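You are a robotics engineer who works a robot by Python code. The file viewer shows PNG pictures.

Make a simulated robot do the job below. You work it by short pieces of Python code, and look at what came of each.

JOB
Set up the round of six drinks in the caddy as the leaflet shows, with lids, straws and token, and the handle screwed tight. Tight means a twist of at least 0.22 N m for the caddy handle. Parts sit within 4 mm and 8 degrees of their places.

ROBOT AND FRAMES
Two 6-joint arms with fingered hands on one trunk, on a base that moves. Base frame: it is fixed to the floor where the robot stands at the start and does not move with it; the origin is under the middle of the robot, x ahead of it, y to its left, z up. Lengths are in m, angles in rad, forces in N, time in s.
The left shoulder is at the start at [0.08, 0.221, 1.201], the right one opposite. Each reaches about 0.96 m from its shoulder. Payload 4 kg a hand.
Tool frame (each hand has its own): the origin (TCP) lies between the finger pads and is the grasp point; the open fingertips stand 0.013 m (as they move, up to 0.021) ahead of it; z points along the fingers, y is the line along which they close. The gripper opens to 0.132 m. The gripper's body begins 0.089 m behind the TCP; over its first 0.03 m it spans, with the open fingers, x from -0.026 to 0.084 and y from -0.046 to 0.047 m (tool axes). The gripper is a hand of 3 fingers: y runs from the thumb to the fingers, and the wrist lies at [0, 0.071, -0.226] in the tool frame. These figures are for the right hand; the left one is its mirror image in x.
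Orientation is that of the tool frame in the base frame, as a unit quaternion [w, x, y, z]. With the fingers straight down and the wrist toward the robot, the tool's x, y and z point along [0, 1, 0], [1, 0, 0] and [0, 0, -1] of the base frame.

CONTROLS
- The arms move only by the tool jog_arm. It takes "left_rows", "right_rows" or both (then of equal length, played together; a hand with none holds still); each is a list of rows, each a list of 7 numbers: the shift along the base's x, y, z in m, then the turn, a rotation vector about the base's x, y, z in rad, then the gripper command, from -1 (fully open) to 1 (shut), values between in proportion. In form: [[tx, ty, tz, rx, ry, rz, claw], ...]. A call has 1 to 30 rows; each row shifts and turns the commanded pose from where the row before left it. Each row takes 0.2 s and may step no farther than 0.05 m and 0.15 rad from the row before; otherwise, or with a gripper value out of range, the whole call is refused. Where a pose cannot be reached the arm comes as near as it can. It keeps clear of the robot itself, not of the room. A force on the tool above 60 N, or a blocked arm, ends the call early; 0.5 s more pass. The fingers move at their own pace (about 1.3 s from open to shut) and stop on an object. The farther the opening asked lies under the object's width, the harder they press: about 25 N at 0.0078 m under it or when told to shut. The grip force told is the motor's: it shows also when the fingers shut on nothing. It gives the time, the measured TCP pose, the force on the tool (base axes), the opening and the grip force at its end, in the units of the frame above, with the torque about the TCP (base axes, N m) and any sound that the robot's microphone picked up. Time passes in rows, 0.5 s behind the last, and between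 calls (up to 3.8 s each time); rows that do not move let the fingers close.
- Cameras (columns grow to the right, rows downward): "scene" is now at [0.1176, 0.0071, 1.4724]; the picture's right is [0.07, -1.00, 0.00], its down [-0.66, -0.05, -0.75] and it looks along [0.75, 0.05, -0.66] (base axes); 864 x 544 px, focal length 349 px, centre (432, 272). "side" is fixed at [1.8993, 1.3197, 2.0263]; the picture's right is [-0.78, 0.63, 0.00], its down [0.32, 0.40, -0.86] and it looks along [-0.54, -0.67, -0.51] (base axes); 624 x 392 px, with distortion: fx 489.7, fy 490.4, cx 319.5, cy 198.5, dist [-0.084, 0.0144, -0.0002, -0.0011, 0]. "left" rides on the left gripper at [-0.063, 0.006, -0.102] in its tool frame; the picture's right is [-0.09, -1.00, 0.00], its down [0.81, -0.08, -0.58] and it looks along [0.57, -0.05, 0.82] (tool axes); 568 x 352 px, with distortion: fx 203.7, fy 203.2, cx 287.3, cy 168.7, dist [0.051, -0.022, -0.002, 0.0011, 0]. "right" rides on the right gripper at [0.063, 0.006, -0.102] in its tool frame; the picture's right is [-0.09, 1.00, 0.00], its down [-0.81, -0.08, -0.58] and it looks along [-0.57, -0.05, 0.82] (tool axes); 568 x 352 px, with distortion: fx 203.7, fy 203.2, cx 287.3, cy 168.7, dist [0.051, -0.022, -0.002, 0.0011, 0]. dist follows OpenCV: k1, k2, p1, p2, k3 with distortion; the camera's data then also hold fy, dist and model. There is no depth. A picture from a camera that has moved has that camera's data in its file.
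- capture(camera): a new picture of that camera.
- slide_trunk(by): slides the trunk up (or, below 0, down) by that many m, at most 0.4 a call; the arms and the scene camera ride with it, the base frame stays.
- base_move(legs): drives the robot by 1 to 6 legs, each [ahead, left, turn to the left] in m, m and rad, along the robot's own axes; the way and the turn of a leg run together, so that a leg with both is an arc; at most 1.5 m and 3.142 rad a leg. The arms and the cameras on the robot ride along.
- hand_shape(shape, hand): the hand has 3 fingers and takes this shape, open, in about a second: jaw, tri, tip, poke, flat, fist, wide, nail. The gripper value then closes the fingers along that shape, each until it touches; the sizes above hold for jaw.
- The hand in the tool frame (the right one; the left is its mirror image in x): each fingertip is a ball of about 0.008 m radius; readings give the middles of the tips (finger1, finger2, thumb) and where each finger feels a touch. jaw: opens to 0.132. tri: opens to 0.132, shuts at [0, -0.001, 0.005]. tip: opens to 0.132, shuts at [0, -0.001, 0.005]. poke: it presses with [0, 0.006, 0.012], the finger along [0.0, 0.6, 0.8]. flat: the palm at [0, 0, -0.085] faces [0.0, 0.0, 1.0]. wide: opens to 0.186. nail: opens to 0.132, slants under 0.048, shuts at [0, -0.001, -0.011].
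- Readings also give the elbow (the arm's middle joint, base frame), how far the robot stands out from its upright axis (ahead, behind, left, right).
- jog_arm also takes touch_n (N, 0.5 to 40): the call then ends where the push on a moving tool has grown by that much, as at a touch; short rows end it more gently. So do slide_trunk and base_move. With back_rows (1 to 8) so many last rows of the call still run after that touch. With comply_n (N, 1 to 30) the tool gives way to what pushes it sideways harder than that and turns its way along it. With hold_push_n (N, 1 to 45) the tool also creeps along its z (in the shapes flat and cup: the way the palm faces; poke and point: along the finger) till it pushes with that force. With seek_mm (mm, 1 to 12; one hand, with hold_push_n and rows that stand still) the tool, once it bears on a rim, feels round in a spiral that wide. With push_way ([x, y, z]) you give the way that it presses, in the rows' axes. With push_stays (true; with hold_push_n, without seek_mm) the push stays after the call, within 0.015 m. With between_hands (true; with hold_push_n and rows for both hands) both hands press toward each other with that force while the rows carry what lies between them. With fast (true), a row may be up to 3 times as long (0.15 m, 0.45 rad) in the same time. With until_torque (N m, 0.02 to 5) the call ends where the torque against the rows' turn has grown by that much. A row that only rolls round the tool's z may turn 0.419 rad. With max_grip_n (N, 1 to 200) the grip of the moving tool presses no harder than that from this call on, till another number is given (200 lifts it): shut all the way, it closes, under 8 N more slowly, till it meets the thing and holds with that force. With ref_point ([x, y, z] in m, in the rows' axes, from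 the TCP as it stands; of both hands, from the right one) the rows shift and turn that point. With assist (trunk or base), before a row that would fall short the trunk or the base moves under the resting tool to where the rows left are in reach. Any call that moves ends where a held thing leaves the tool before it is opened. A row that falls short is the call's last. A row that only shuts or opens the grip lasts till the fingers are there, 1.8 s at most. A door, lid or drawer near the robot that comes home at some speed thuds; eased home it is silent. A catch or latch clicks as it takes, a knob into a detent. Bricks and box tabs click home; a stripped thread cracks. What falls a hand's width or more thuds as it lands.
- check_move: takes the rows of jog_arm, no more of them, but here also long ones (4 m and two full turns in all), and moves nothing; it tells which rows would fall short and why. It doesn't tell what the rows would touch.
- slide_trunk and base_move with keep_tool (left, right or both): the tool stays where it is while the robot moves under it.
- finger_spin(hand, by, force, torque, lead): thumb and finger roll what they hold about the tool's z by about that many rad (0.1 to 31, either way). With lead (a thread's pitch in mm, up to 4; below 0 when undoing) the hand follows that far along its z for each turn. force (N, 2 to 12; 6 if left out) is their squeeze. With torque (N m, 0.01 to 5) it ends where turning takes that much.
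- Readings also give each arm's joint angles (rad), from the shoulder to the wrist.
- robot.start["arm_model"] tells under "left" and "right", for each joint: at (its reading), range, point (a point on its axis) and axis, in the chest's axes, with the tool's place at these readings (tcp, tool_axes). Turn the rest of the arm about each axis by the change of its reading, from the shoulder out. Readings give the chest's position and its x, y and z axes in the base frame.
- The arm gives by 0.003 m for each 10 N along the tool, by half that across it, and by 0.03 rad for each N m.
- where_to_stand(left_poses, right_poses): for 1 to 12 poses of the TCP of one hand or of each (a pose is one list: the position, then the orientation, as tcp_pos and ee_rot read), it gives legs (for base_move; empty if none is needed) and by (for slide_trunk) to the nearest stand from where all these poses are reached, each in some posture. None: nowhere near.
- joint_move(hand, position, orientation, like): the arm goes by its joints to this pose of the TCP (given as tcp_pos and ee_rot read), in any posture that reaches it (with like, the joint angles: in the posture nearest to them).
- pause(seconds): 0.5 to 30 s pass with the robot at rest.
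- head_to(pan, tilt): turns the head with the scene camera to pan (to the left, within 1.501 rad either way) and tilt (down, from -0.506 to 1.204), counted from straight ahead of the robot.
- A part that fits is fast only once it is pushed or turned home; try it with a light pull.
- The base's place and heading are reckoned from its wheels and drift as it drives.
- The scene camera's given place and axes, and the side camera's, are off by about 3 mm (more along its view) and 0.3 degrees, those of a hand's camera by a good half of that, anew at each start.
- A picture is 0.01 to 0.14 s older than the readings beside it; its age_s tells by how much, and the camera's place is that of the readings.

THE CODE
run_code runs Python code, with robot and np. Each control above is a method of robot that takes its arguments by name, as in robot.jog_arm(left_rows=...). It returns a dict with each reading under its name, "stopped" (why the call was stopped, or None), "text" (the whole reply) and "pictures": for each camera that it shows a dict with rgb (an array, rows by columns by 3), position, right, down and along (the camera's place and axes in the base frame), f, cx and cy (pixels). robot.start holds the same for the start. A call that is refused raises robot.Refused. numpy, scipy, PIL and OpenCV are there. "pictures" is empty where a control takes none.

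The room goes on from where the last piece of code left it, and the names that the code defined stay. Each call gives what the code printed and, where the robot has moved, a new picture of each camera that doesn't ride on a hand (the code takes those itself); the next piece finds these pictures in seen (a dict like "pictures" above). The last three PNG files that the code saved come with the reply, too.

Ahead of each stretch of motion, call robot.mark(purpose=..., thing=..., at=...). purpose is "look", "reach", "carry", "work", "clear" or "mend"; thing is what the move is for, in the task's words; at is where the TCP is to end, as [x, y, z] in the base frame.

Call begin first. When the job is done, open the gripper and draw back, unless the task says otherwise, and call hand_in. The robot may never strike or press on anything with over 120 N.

Request:
begin()

```text
The code runs in /workdir/runs/start0.
clock: 0.0
left_tcp_pos: [0.4453, 0.5982, 0.6572]
left_ee_rot: [-0.003, 0.685, 0.685, 0.247]
left_force: [-0.7, 0.0, -0.6]
left_torque: [0.02, 0.0, 0.02]
left_width: 0.1321
left_grasp_force: 0.1
left_shape: jaw
left_fingertips: [[-0.0125, 0.0738, 0.0048], [0.012, 0.0743, 0.0047], [0.0004, -0.0747, 0.0037]]
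left_joint angles: [0.691, 0.222, 0.0, 1.562, -0.49, -1.834, -0.684]
left_elbow: [0.1722, 0.2974, 0.8447]
right_tcp_pos: [0.2753, -0.1982, 1.2676]
right_ee_rot: [0.0, 0.707, 0.707, 0.0]
right_force: [0.8, 0.4, 0.3]
right_torque: [0.02, 0.02, 0.02]
right_width: 0.1319
right_grasp_force: 0.1
right_shape: jaw
right_fingertips: [[0.0115, 0.0744, 0.0053], [-0.0126, 0.0733, 0.0045], [-0.0007, -0.0757, 0.0037]]
right_joint angles: [-0.084, 1.384, 0.0, 2.199, -0.059, 2.004, 0.04]
right_elbow: [0.4541, -0.1871, 1.1711]
trunk travel left (down, up): [-0.454, 0.386]
robot x, y, heading: [-0.0019, -0.0013, -0.002]
stands out: [0.53, 0.29, 0.617, 0.297]
chest position: [0.0024, 0.0014, 1.2022]
chest axes: [[1.0, 0.0, -0.0025], [0.0, 1.0, -0.0008], [0.0025, 0.0008, 1.0]]
head pan, tilt: [0.07, 0.723]
at 0 s; pictures: scene, side
```

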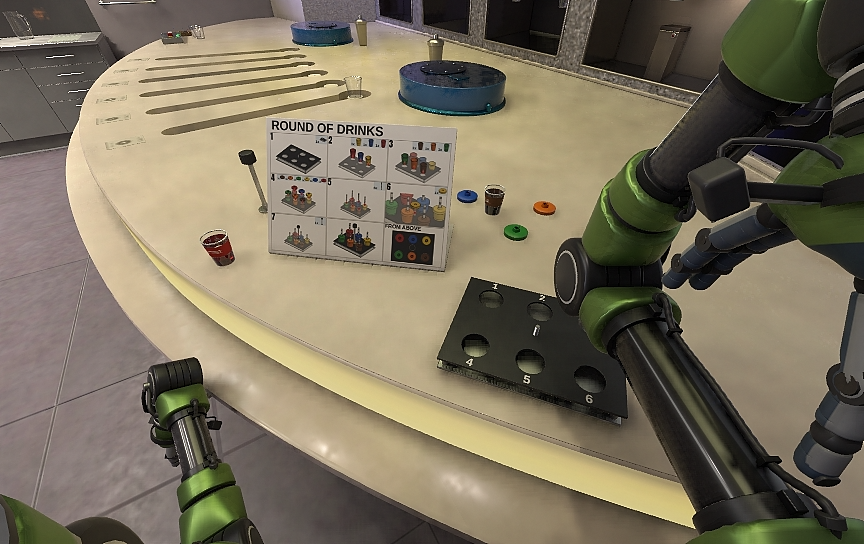

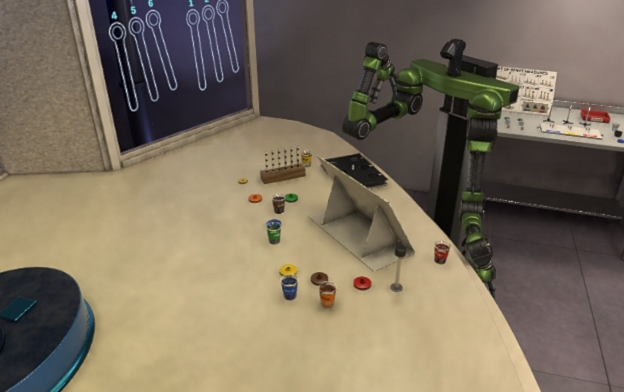

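```python
from PIL import Image
import cv2, json
print(robot.start.keys())
print(robot.start['arm_model'])
P=robot.start['pictures']
for k,v in P.items(): print(k,{a:b for a,b in v.items() if a!='rgb'})
def crop(p,box,s,name):
    im=Image.fromarray(p['rgb'] if isinstance(p,dict) else p).crop(box)
    im=im.resize((int(im.width*s),int(im.height*s)),Image.LANCZOS); im.save(name)
crop(P['scene'],(260,110,465,280),6,'a.png')
r=robot.capture(camera='right'); print(r.keys())
Image.fromarray(r['pictures']['right']['rgb']).resize((1136,704),Image.LANCZOS).save('r.png')
crop(P['side'],(220,130,480,320),5,'b.png')
```

```text
dict_keys(['stopped', 'text', 'clock', 'left_tcp_pos', 'left_ee_rot', 'left_force', 'left_torque', 'left_width', 'left_grasp_force', 'left_shape', 'left_fingertips', 'left_joint angles', 'left_elbow', 'right_tcp_pos', 'right_ee_rot', 'right_force', 'right_torque', 'right_width', 'right_grasp_force', 'right_shape', 'right_fingertips', 'right_joint angles', 'right_elbow', 'trunk travel left (down, up)', 'robot x, y, heading', 'stands out', 'chest position', 'chest axes', 'head pan, tilt', 'pictures', 'arm_model'])
{'left': {'at': [0.69202, 0.22131, 0.0, 1.56242, -0.49026, -1.83382, -0.68434], 'range': [[-1.8675, 1.8675], [-1.15192, 2.16421], [0.0, 0.0], [0.03491, 2.56563], [-2.86234, 2.86234], [-2.00713, 2.00713], [-3.00197, 3.00197]], 'point': [[0.0767, 0.2198, 0.1041], [0.0769, 0.2198, 0.0005], [0.0962, 0.2357, -0.1092], [0.1697, 0.2963, -0.3567], [0.2583, 0.3696, -0.3704], [0.4332, 0.5146, -0.3207], [0.4091, 0.5359, -0.3829]], 'axis': [[-0.0025, -0.0008, 1.0], [0.6381, -0.77, 0.001], [0.0, 0.0, 0.0], [0.6381, -0.77, 0.001], [-0.7521, -0.6235, -0.2136], [0.6406, -0.6154, -0.4592], [0.345, -0.3035, 0.8882]], 'slides': [False, False, False, False, False, False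, False], 'tcp': [0.443, 0.5968, -0.5422], 'tool_axes': [[-0.0627, 0.9367, 0.3445], [0.9392, -0.0614, 0.3379], [0.3377, 0.3447, -0.8759]]}, 'right': {'at': [-0.08395, 1.38352, 0.0, 2.19859, -0.05952, 2.00434, 0.03927], 'range': [[-1.8675, 1.8675], [-1.15192, 2.16421], [0.0, 0.0], [0.03491, 2.56563], [-2.86234, 2.86234], [-2.00713, 2.00713], [-3.00197, 3.00197]], 'point': [[0.0767, -0.2219, 0.1038], [0.0769, -0.2218, 0.0002], [0.1871, -0.2125, -0.0205], [0.4512, -0.1903, -0.0314], [0.4386, -0.1915, 0.0838], [0.3392, -0.1999, 0.2939], [0.2944, -0.1999, 0.2401]], 'axis': [[0.0025, 0.0008, -1.0], [0.0838, -0.9965, -0.0006], [0.0, 0.0, 0.0], [0.0838, -0.9965, -0.0006], [-0.4273, -0.0365, 0.9034], [0.0301, -0.9992, -0.0261], [-0.6406, 0.0008, -0.7679]], 'slides': [False, False, False, False, False, False, False], 'tcp': [0.2692, -0.1997, 0.0681], 'tool_axes': [[0.0001, 1.0, 0.001], [1.0, -0.0001, 0.0029], [0.0029, 0.001, -1.0]]}}
scene {'position': array([0.1176, 0.0071, 1.4724]), 'right': array([ 7.020e-02, -9.975e-01,  6.000e-04]), 'down': array([-0.6612, -0.047 , -0.7488]), 'along': array([ 0.747 ,  0.0521, -0.6628]), 'f': 348.8, 'cx': 432.0, 'cy': 272.0, 'age_s': 0.016}
right {'position': array([ 0.2815, -0.135 ,  1.3712]), 'right': array([ 9.957e-01, -9.330e-02, -8.000e-04]), 'down': array([-0.0757, -0.8134,  0.5767]), 'along': array([-0.0544, -0.5742, -0.817 ]), 'f': 203.7, 'cx': 287.3, 'cy': 168.7, 'fy': 203.2, 'dist': array([ 0.051 , -0.022 , -0.002 ,  0.0011,  0.    ]), 'model': 'radial', 'age_s': 0.036}
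left {'position': array([0.4201, 0.5051, 0.7263]), 'right': array([-0.9313, -0.0265, -0.3633]), 'down': array([-0.3125,  0.5706,  0.7595]), 'along': array([ 0.1871,  0.8209, -0.5396]), 'f': 203.7, 'cx': 287.3, 'cy': 168.7, 'fy': 203.2, 'dist': array([ 0.051 , -0.022 , -0.002 ,  0.0011,  0.    ]), 'model': 'radial', 'age_s': 0.038}
side {'position': array([1.8993, 1.3197, 2.0263]), 'right': array([-0.7779,  0.6284,  0.    ]), 'down': array([ 0.3213,  0.3977, -0.8594]), 'along': array([-0.5401, -0.6685, -0.5113]), 'f': 489.7, 'cx': 319.5, 'cy': 198.5, 'fy': 490.4, 'dist': array([-0.084 ,  0.0144, -0.0002, -0.0011,  0.    ]), 'model': 'radial', 'age_s': 0.035}
dict_keys(['stopped', 'text', 'taken', 'pictures'])
at 0 s; pictures: a.png, r.png, b.png
```

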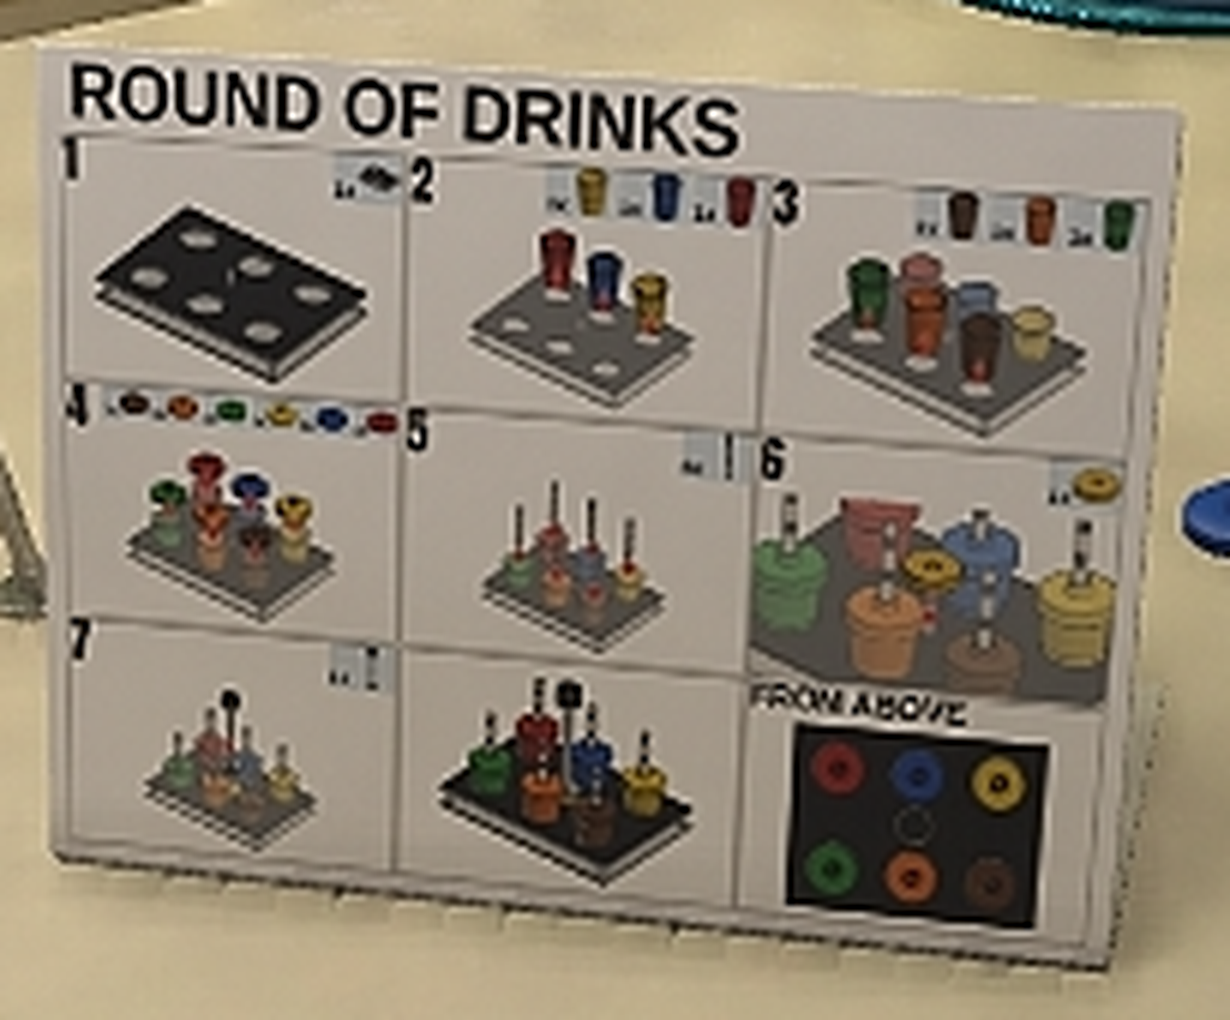

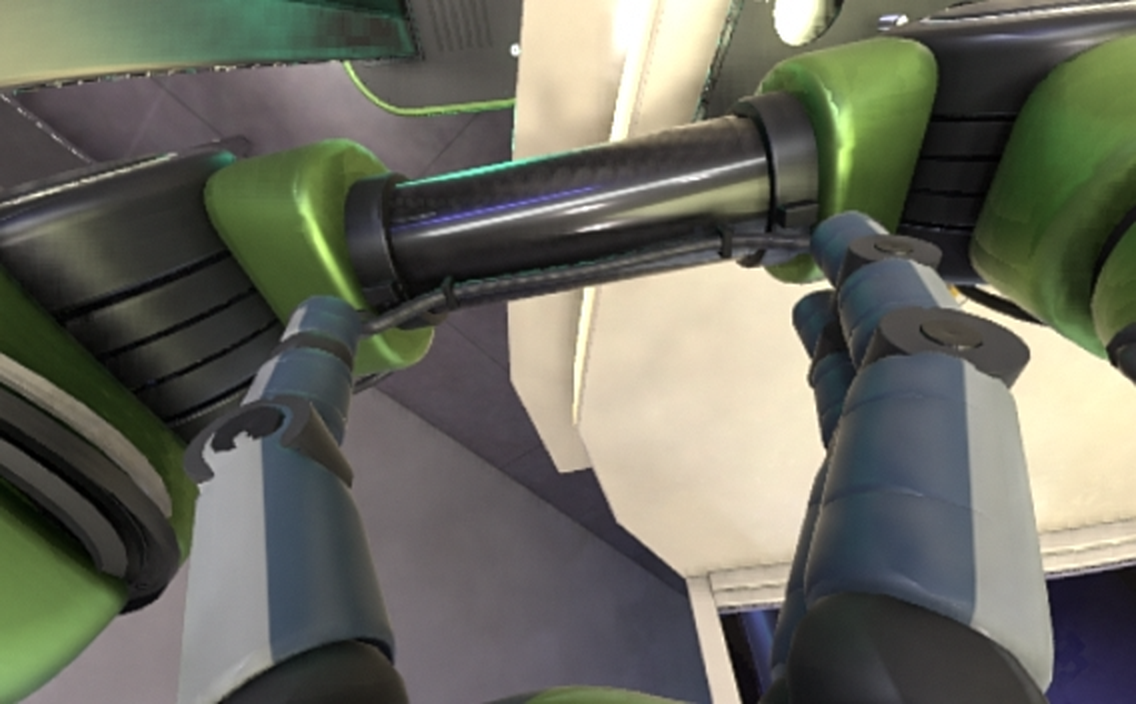

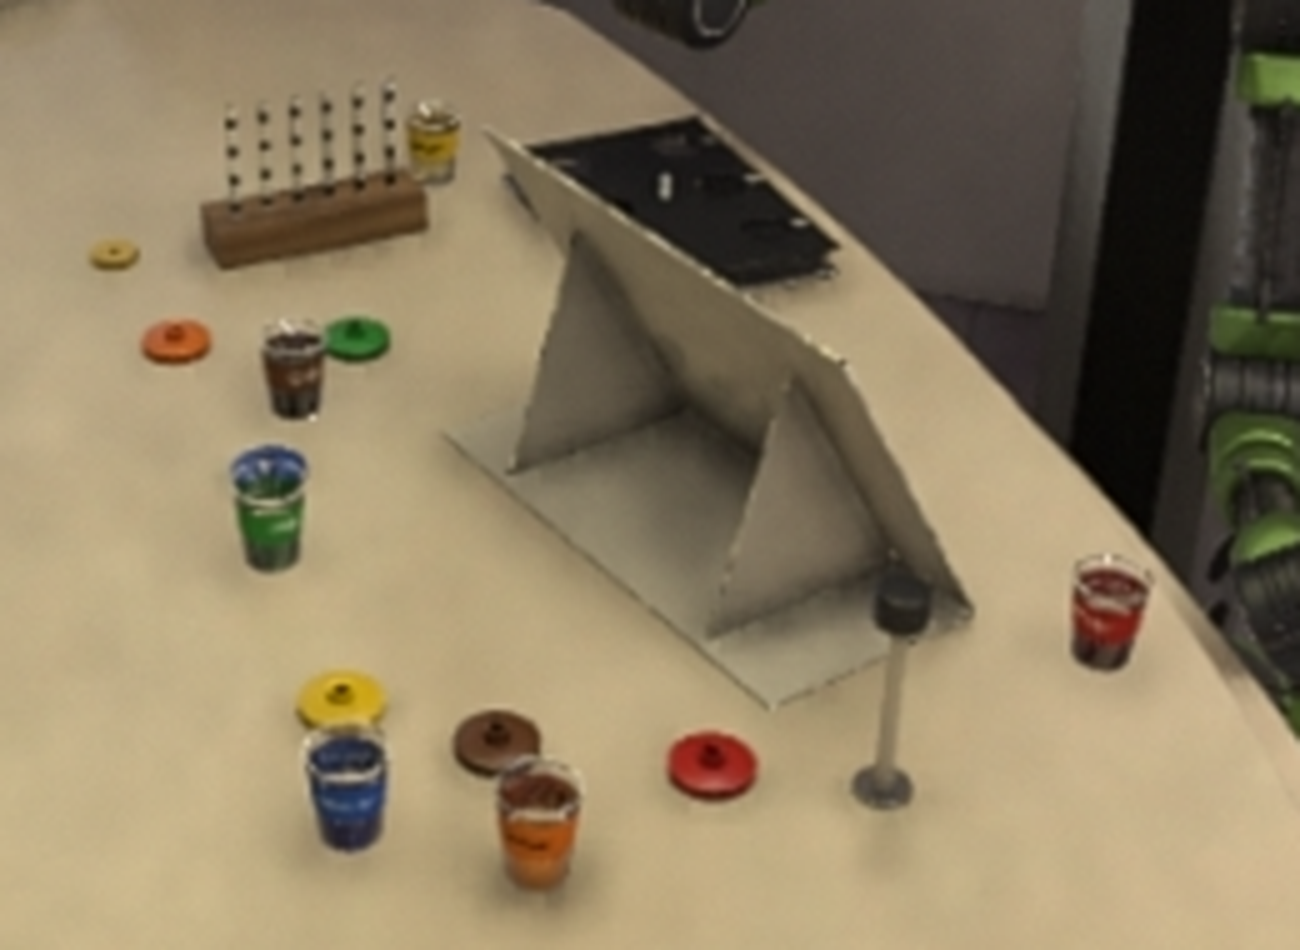

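```python
from scipy.spatial.transform import Rotation as Rot
def K_(p): return np.array([[p['f'],0,p['cx']],[0,p.get('fy',p['f']),p['cy']],[0,0,1.]])
def Rm(p):
    R=np.array([p['right'],p['down'],p['along']],float).T
    U,S,Vt=np.linalg.svd(R); return U@Vt
def ray(p,uv):
    d=np.array(p.get('dist',np.zeros(5)),float)
    x=cv2.undistortPointsIter(np.array([[uv]],float),K_(p),d,None,None,(3,100,1e-9))[0,0]
    v=Rm(p)@np.array([x[0],x[1],1.]); return np.array(p['position'],float),v/np.linalg.norm(v)
def onz(p,uv,z):
    o,v=ray(p,uv); return o+v*(z-o[2])/v[2]
def proj(p,X):
    X=np.atleast_2d(np.array(X,float)); Xc=(X-p['position'])@Rm(p)
    d=np.array(p.get('dist',np.zeros(5)),float)
    return cv2.projectPoints(Xc,np.zeros(3),np.zeros(3),K_(p),d)[0][:,0,:]
def tri(*obs):
    A=np.zeros((3,3));b=np.zeros(3);rs=[]
    for p,uv in obs:
        o,v=ray(p,uv);M=np.eye(3)-np.outer(v,v);A+=M;b+=M@o;rs.append((o,M))
    X=np.linalg.solve(A,b); return X,[round(float(np.linalg.norm(M@(X-o))),4) for o,M in rs]
from PIL import ImageDraw
def zoom(p,box,s,name,pts=None,step=10,gain=None):
    a=p['rgb'] if isinstance(p,dict) else p
    if gain: a=(255*(np.clip(a/255.,0,1)**gain)).astype(np.uint8)
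    im=Image.fromarray(a).crop(box); im=im.resize((int(im.width*s),int(im.height*s)),Image.BICUBIC)
    d=ImageDraw.Draw(im)
    if step:
      for u in range((box[0]//step+1)*step,box[2],step):
        x=(u+.5-box[0])*s; d.line([x,0,x,8],fill=(0,255,255)); d.text((x+2,8),str(u),fill=(0,255,255))
      for v in range((box[1]//step+1)*step,box[3],step):
        y=(v+.5-box[1])*s; d.line([0,y,8,y],fill=(0,255,255)); d.text((10,y-5),str(v),fill=(0,255,255))
    if pts is not None:
        for u,v in pts:
            x=(u+.5-box[0])*s;y=(v+.5-box[1])*s; d.ellipse([x-1.5,y-1.5,x+1.5,y+1.5],fill=(255,0,255))
    if name: im.save(name)
    return im
np.set_printoptions(precision=4,suppress=True,linewidth=150)
def cap(c): return robot.capture(camera=c)['pictures'][c]
def avg(c,n=6):
    ps=[cap(c) for i in range(n)]; p=dict(ps[-1]); p['rgb']=np.mean([q['rgb'] for q in ps],0).round().astype(np.uint8); return p
S0=avg('scene');D0=avg('side')
zoom(S0,(425,170,645,430),5,'a.png',gain=.7)
zoom(S0,(185,135,285,280),7,'b.png')
zoom(D0,(230,135,400,255),8,'c.png',gain=.8)
```

```text
at 0 s; pictures: a.png, b.png, c.png
```

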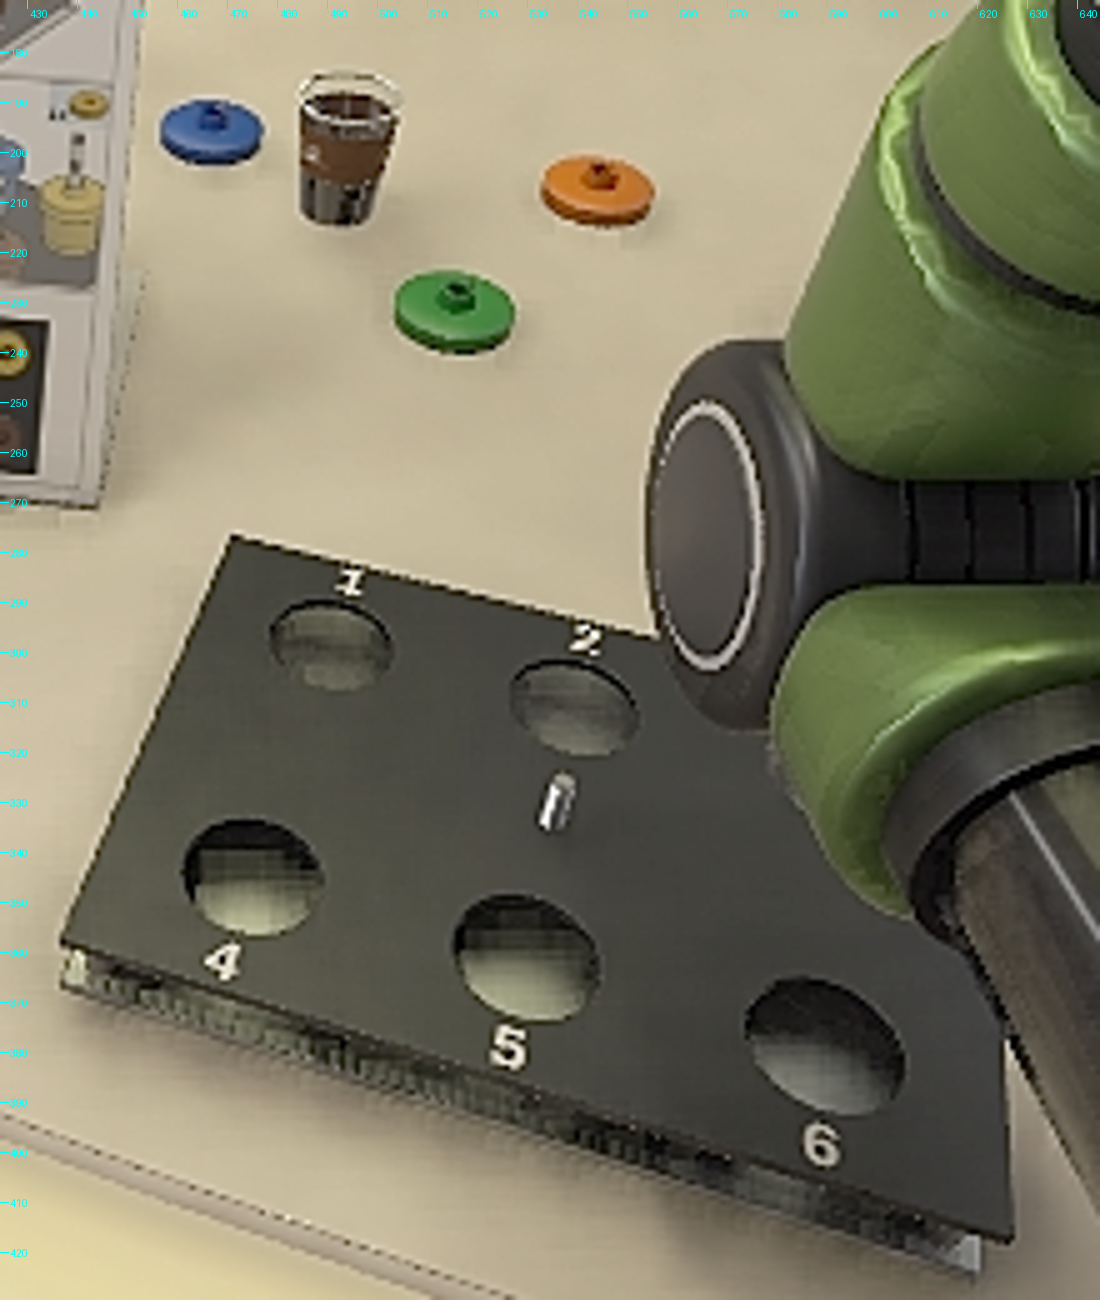

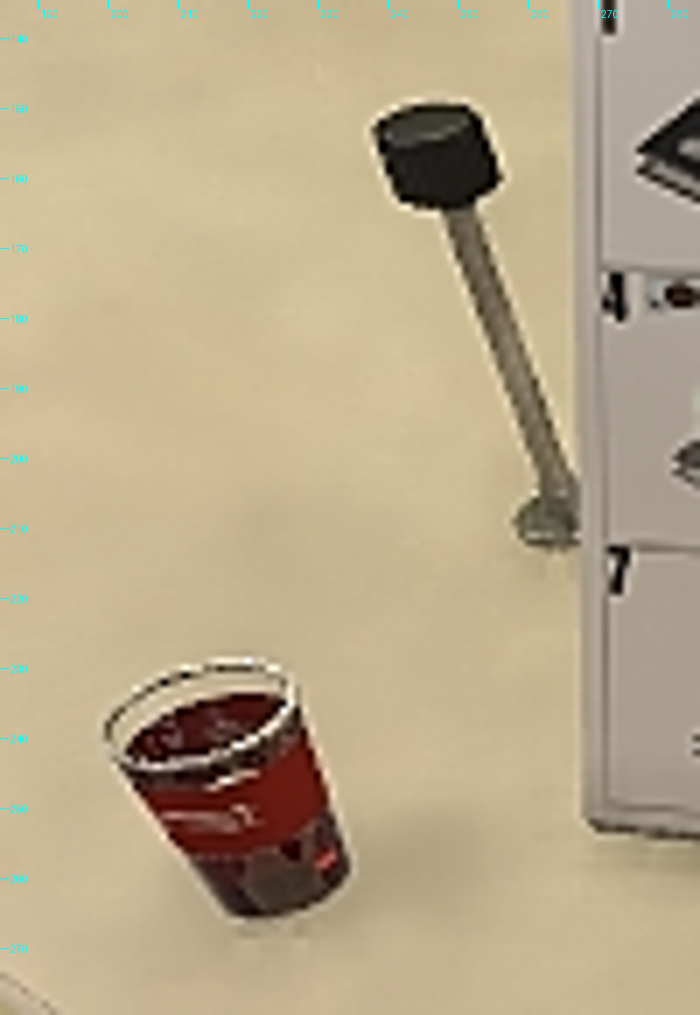

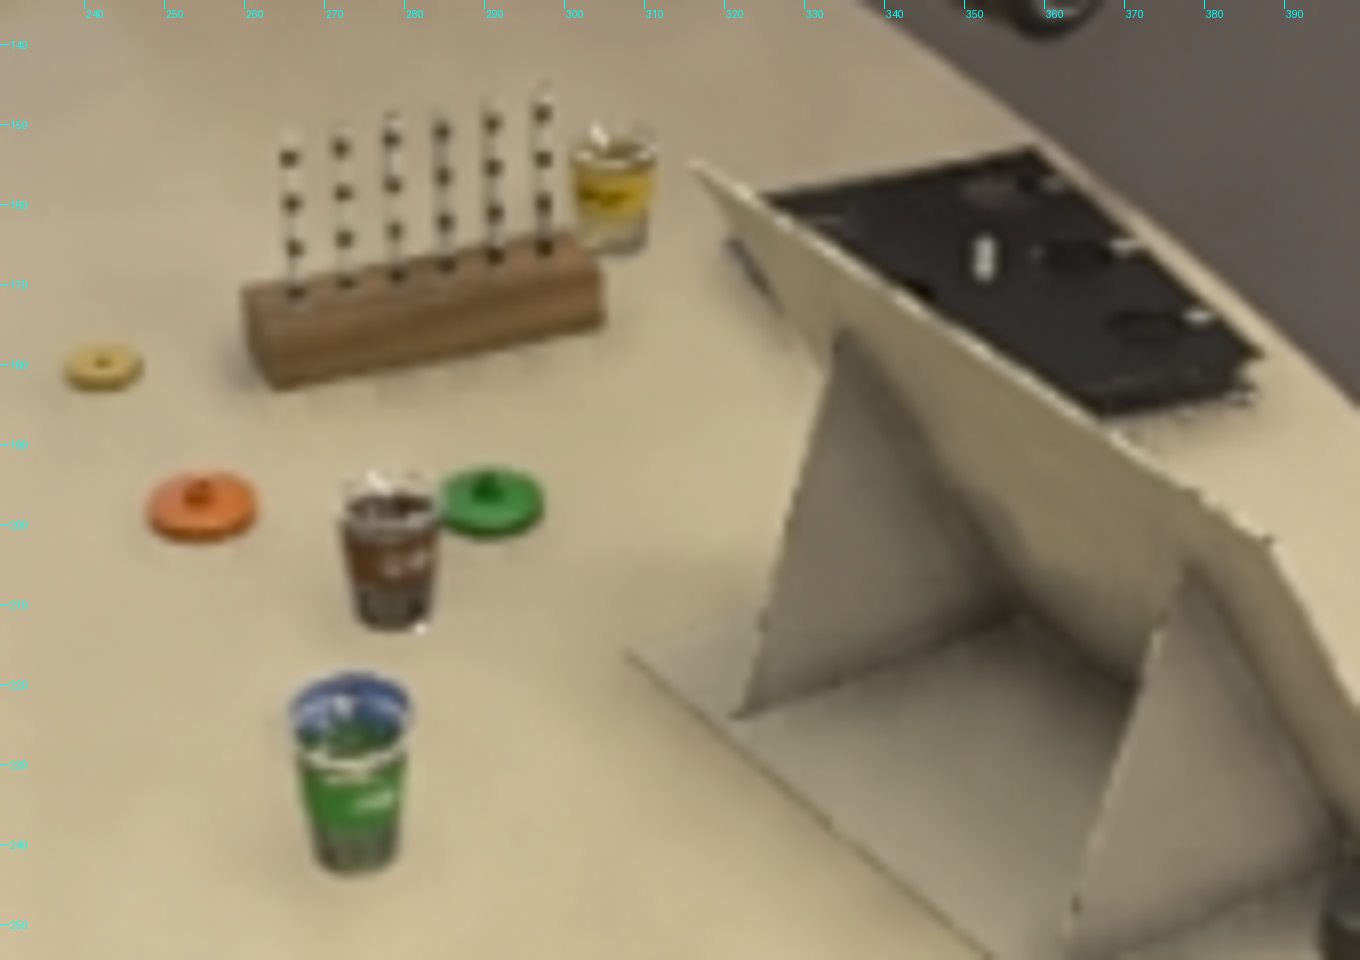

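```python
for n,a,b in [('orange lid top',(542.0,203.8),(254.4,195.3)),('green lid top',(513.5,227.6),(290.5,194.6)),('stud top',(534.5,325.3),(352.6,164.3)),('caddy c6',(624.6,417.7),(358.5,152.8)),('caddy c4',(436.7,357.5),(387.6,178.7)),('knob top',(245.5,152.3),(400.5,247)),('leaf TL',(267.5,118.5),(388,202)),('leaf TR',(457,129),(315.5,154.5)),('leaf BL',(269,252.5),(414.3,252)),('red base',(225.5,260),(440.2,260.5))]:
    print(n,tri((S0,a),(D0,b)))
zoom(D0,(270,225,460,320),7,'c.png',gain=.8)
```

```text
orange lid top (array([ 0.9894, -0.2412,  0.9754]), [0.0044, 0.0044])
green lid top (array([ 0.8662, -0.1502,  0.9752]), [0.0045, 0.0045])
stud top (array([ 0.5171, -0.1443,  1.011 ]), [0.0044, 0.0044])
caddy c6 (array([ 0.375 , -0.2563,  0.9853]), [0.0043, 0.0043])
caddy c4 (array([0.4559, 0.0205, 0.9866]), [0.0028, 0.0028])
knob top (array([0.9306, 0.526 , 1.1208]), [0.003, 0.003])
leaf TL (array([0.8881, 0.4205, 1.2179]), [0.0029, 0.0029])
leaf TR (array([0.8545, 0.0051, 1.2185]), [0.0029, 0.0029])
leaf BL (array([0.7406, 0.4357, 0.9586]), [0.0029, 0.0029])
red base (array([0.7063, 0.5259, 0.9578]), [0.0016, 0.0016])
at 0 s; pictures: c.png
```

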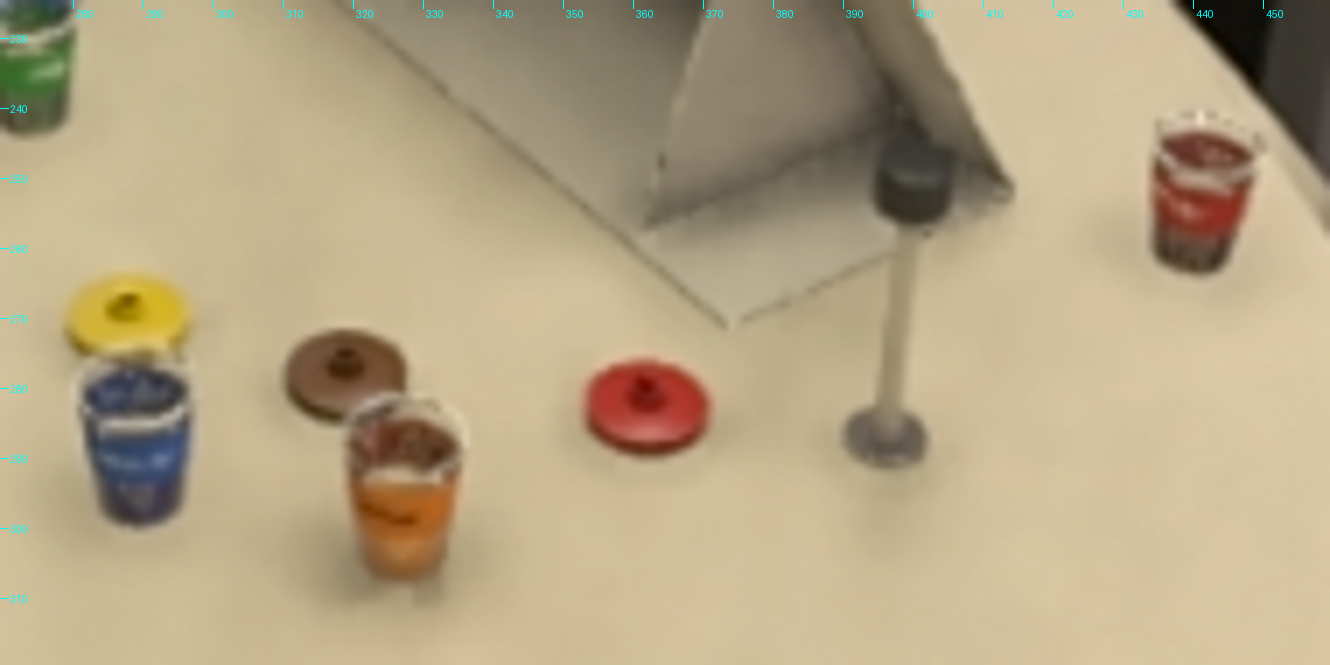

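```python
ZT=0.957
def topmap(p,z,x0,x1,y0,y1,res=0.001):
    xs=np.arange(x1,x0,-res);ys=np.arange(y1,y0,-res)
    X,Y=np.meshgrid(xs,ys,indexing='ij')
    uv=proj(p,np.stack([X.ravel(),Y.ravel(),np.full(X.size,z)],1)).reshape(X.shape+(2,)).astype(np.float32)
    return cv2.remap(p['rgb'],uv[...,0],uv[...,1],cv2.INTER_CUBIC)
def showmap(p,z,x0,x1,y0,y1,res,name,g=0.1):
    im=Image.fromarray(topmap(p,z,x0,x1,y0,y1,res));d=ImageDraw.Draw(im)
    for x in np.arange(np.ceil(x0/g)*g,x1,g):
        for y in np.arange(np.ceil(y0/g)*g,y1,g):
            u=(y1-y)/res;v=(x1-x)/res;d.ellipse([u-1.5,v-1.5,u+1.5,v+1.5],fill=(0,255,255))
        d.text((2,(x1-x)/res),'%.2f'%x,fill=(0,255,255))
    for y in np.arange(np.ceil(y0/g)*g,y1,g): d.text(((y1-y)/res,2),'%.2f'%y,fill=(0,255,255))
    im.save(name)
showmap(D0,ZT,0.1,1.5,-0.8,1.1,0.0015,'a.png');showmap(S0,ZT,0.1,1.5,-0.8,1.1,0.0015,'b.png')
for n,uv,z in [('ylid',(286.8,270),.008),('brlid',(318.8,278),.008),('rlid',(362,282.5),.008),('handle',(396,287),.003),('blue',(289.7,295.5),0),('orange',(327,303.5),0),('green',(273.7,240.5),0),('brown',(278.3,210.5),0),('yellow',(306,164.5),0),('token',(242.3,180),.004),('rackA',(264,183),0),('rackB',(305,175),0),('red',(440,260.5),0),('leafbackL',(373.5,271),0),('leafbackR',(307.5,216),0)]:
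    print(n,onz(D0,uv,ZT+z))
for n,uv,z in [('blid',(464,195.5),.008),('glid',(513,231),.008),('olid',(541.5,207),.008),('brown',(489.5,210.5),0),('h1',(488,298.3),.029),('h2',(536.5,310.8),.029),('h4',(472.3,344.8),.029),('h5',(527,361),.029),('h6',(586.7,378.5),.029)]:
    print(n,onz(S0,uv,ZT+z))
```

```text
ylid [1.1642 0.2324 0.965 ]
brlid [1.1056 0.3337 0.965 ]
rlid [1.0093 0.4413 0.965 ]
handle [0.934  0.5244 0.96  ]
blue [1.2268 0.335  0.957 ]
orange [1.1573 0.4389 0.957 ]
green [1.0956 0.0525 0.957 ]
brown [ 0.9618 -0.1098  0.957 ]
yellow [ 0.6188 -0.3692  0.957 ]
token [ 0.944  -0.4219  0.961 ]
rackA [ 0.8788 -0.3422  0.957 ]
rackB [ 0.6882 -0.2866  0.957 ]
red [0.7072 0.5237 0.957 ]
leafbackL [0.9309 0.4157 0.957 ]
leafbackR [ 0.894  -0.0017  0.957 ]
blid [ 1.032  -0.0225  0.965 ]
glid [ 0.8602 -0.1465  0.965 ]
olid [ 0.9831 -0.2376  0.965 ]
brown [ 0.9675 -0.0939  0.957 ]
h1 [ 0.5967 -0.0684  0.986 ]
h2 [ 0.5704 -0.1572  0.986 ]
h4 [ 0.4841 -0.0362  0.986 ]
h5 [ 0.458  -0.1248  0.986 ]
h6 [ 0.4321 -0.2138  0.986 ]
at 0 s; pictures: a.png, b.png
```

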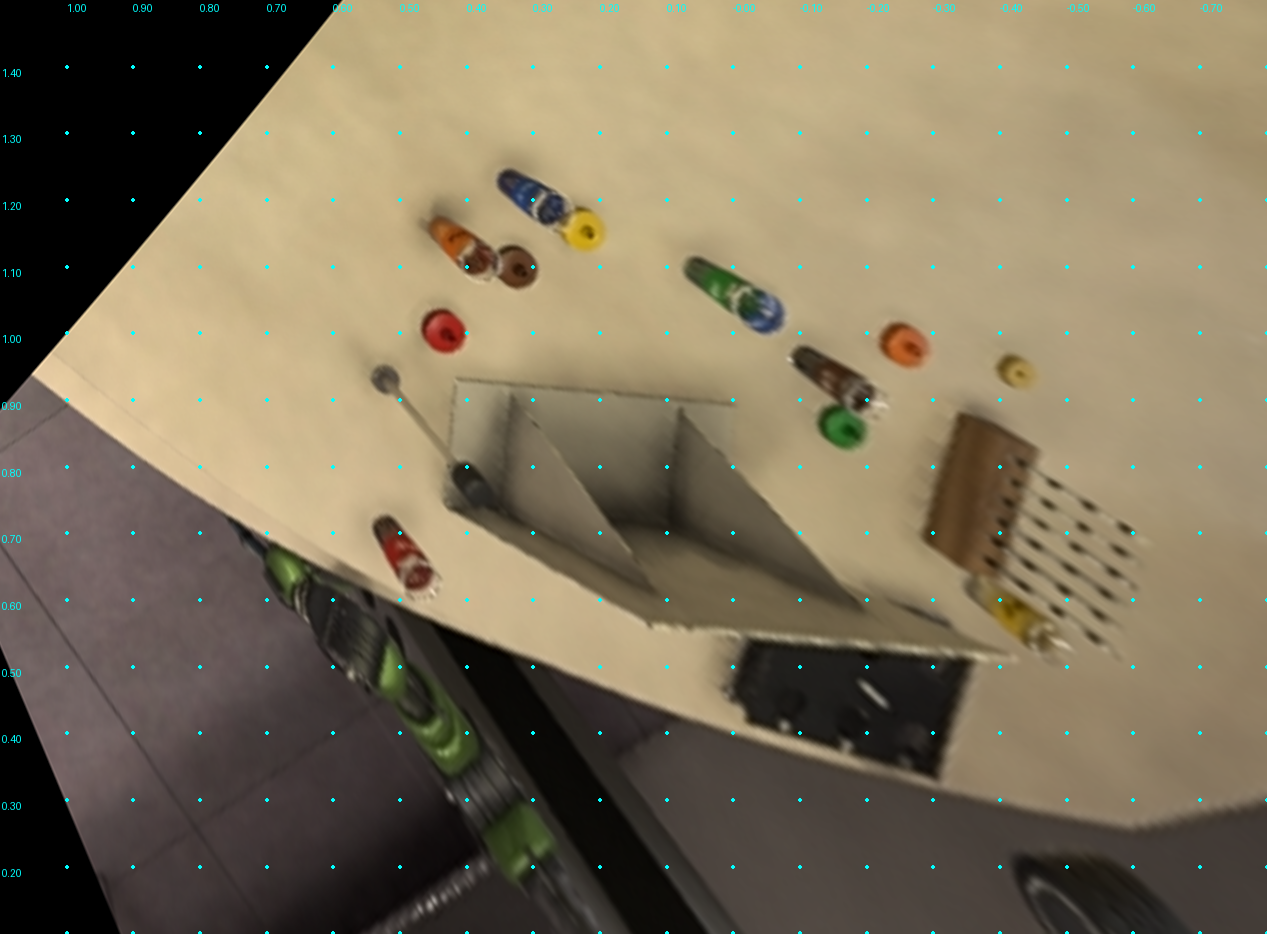

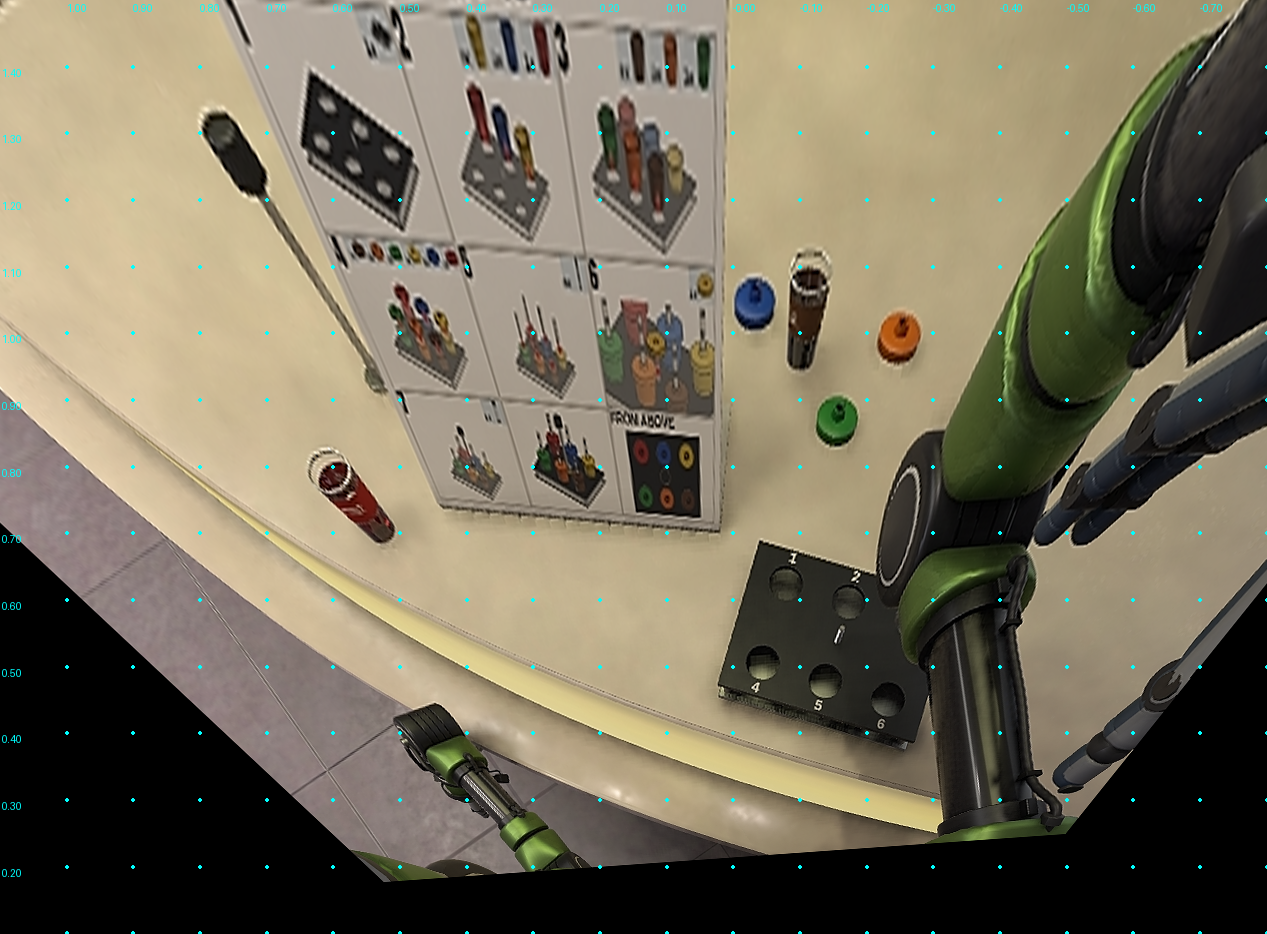

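```python
L0=avg('left');R0=avg('right')
zoom(L0,(0,0,568,352),2.2,'a.png',step=50,gain=.7)
zoom(D0,(330,20,624,392),3.3,'b.png',step=20,gain=.6)
zoom(S0,(0,0,864,544),1.7,'c.png',step=50,gain=.7)
```

```text
at 0 s; pictures: a.png, b.png, c.png
```

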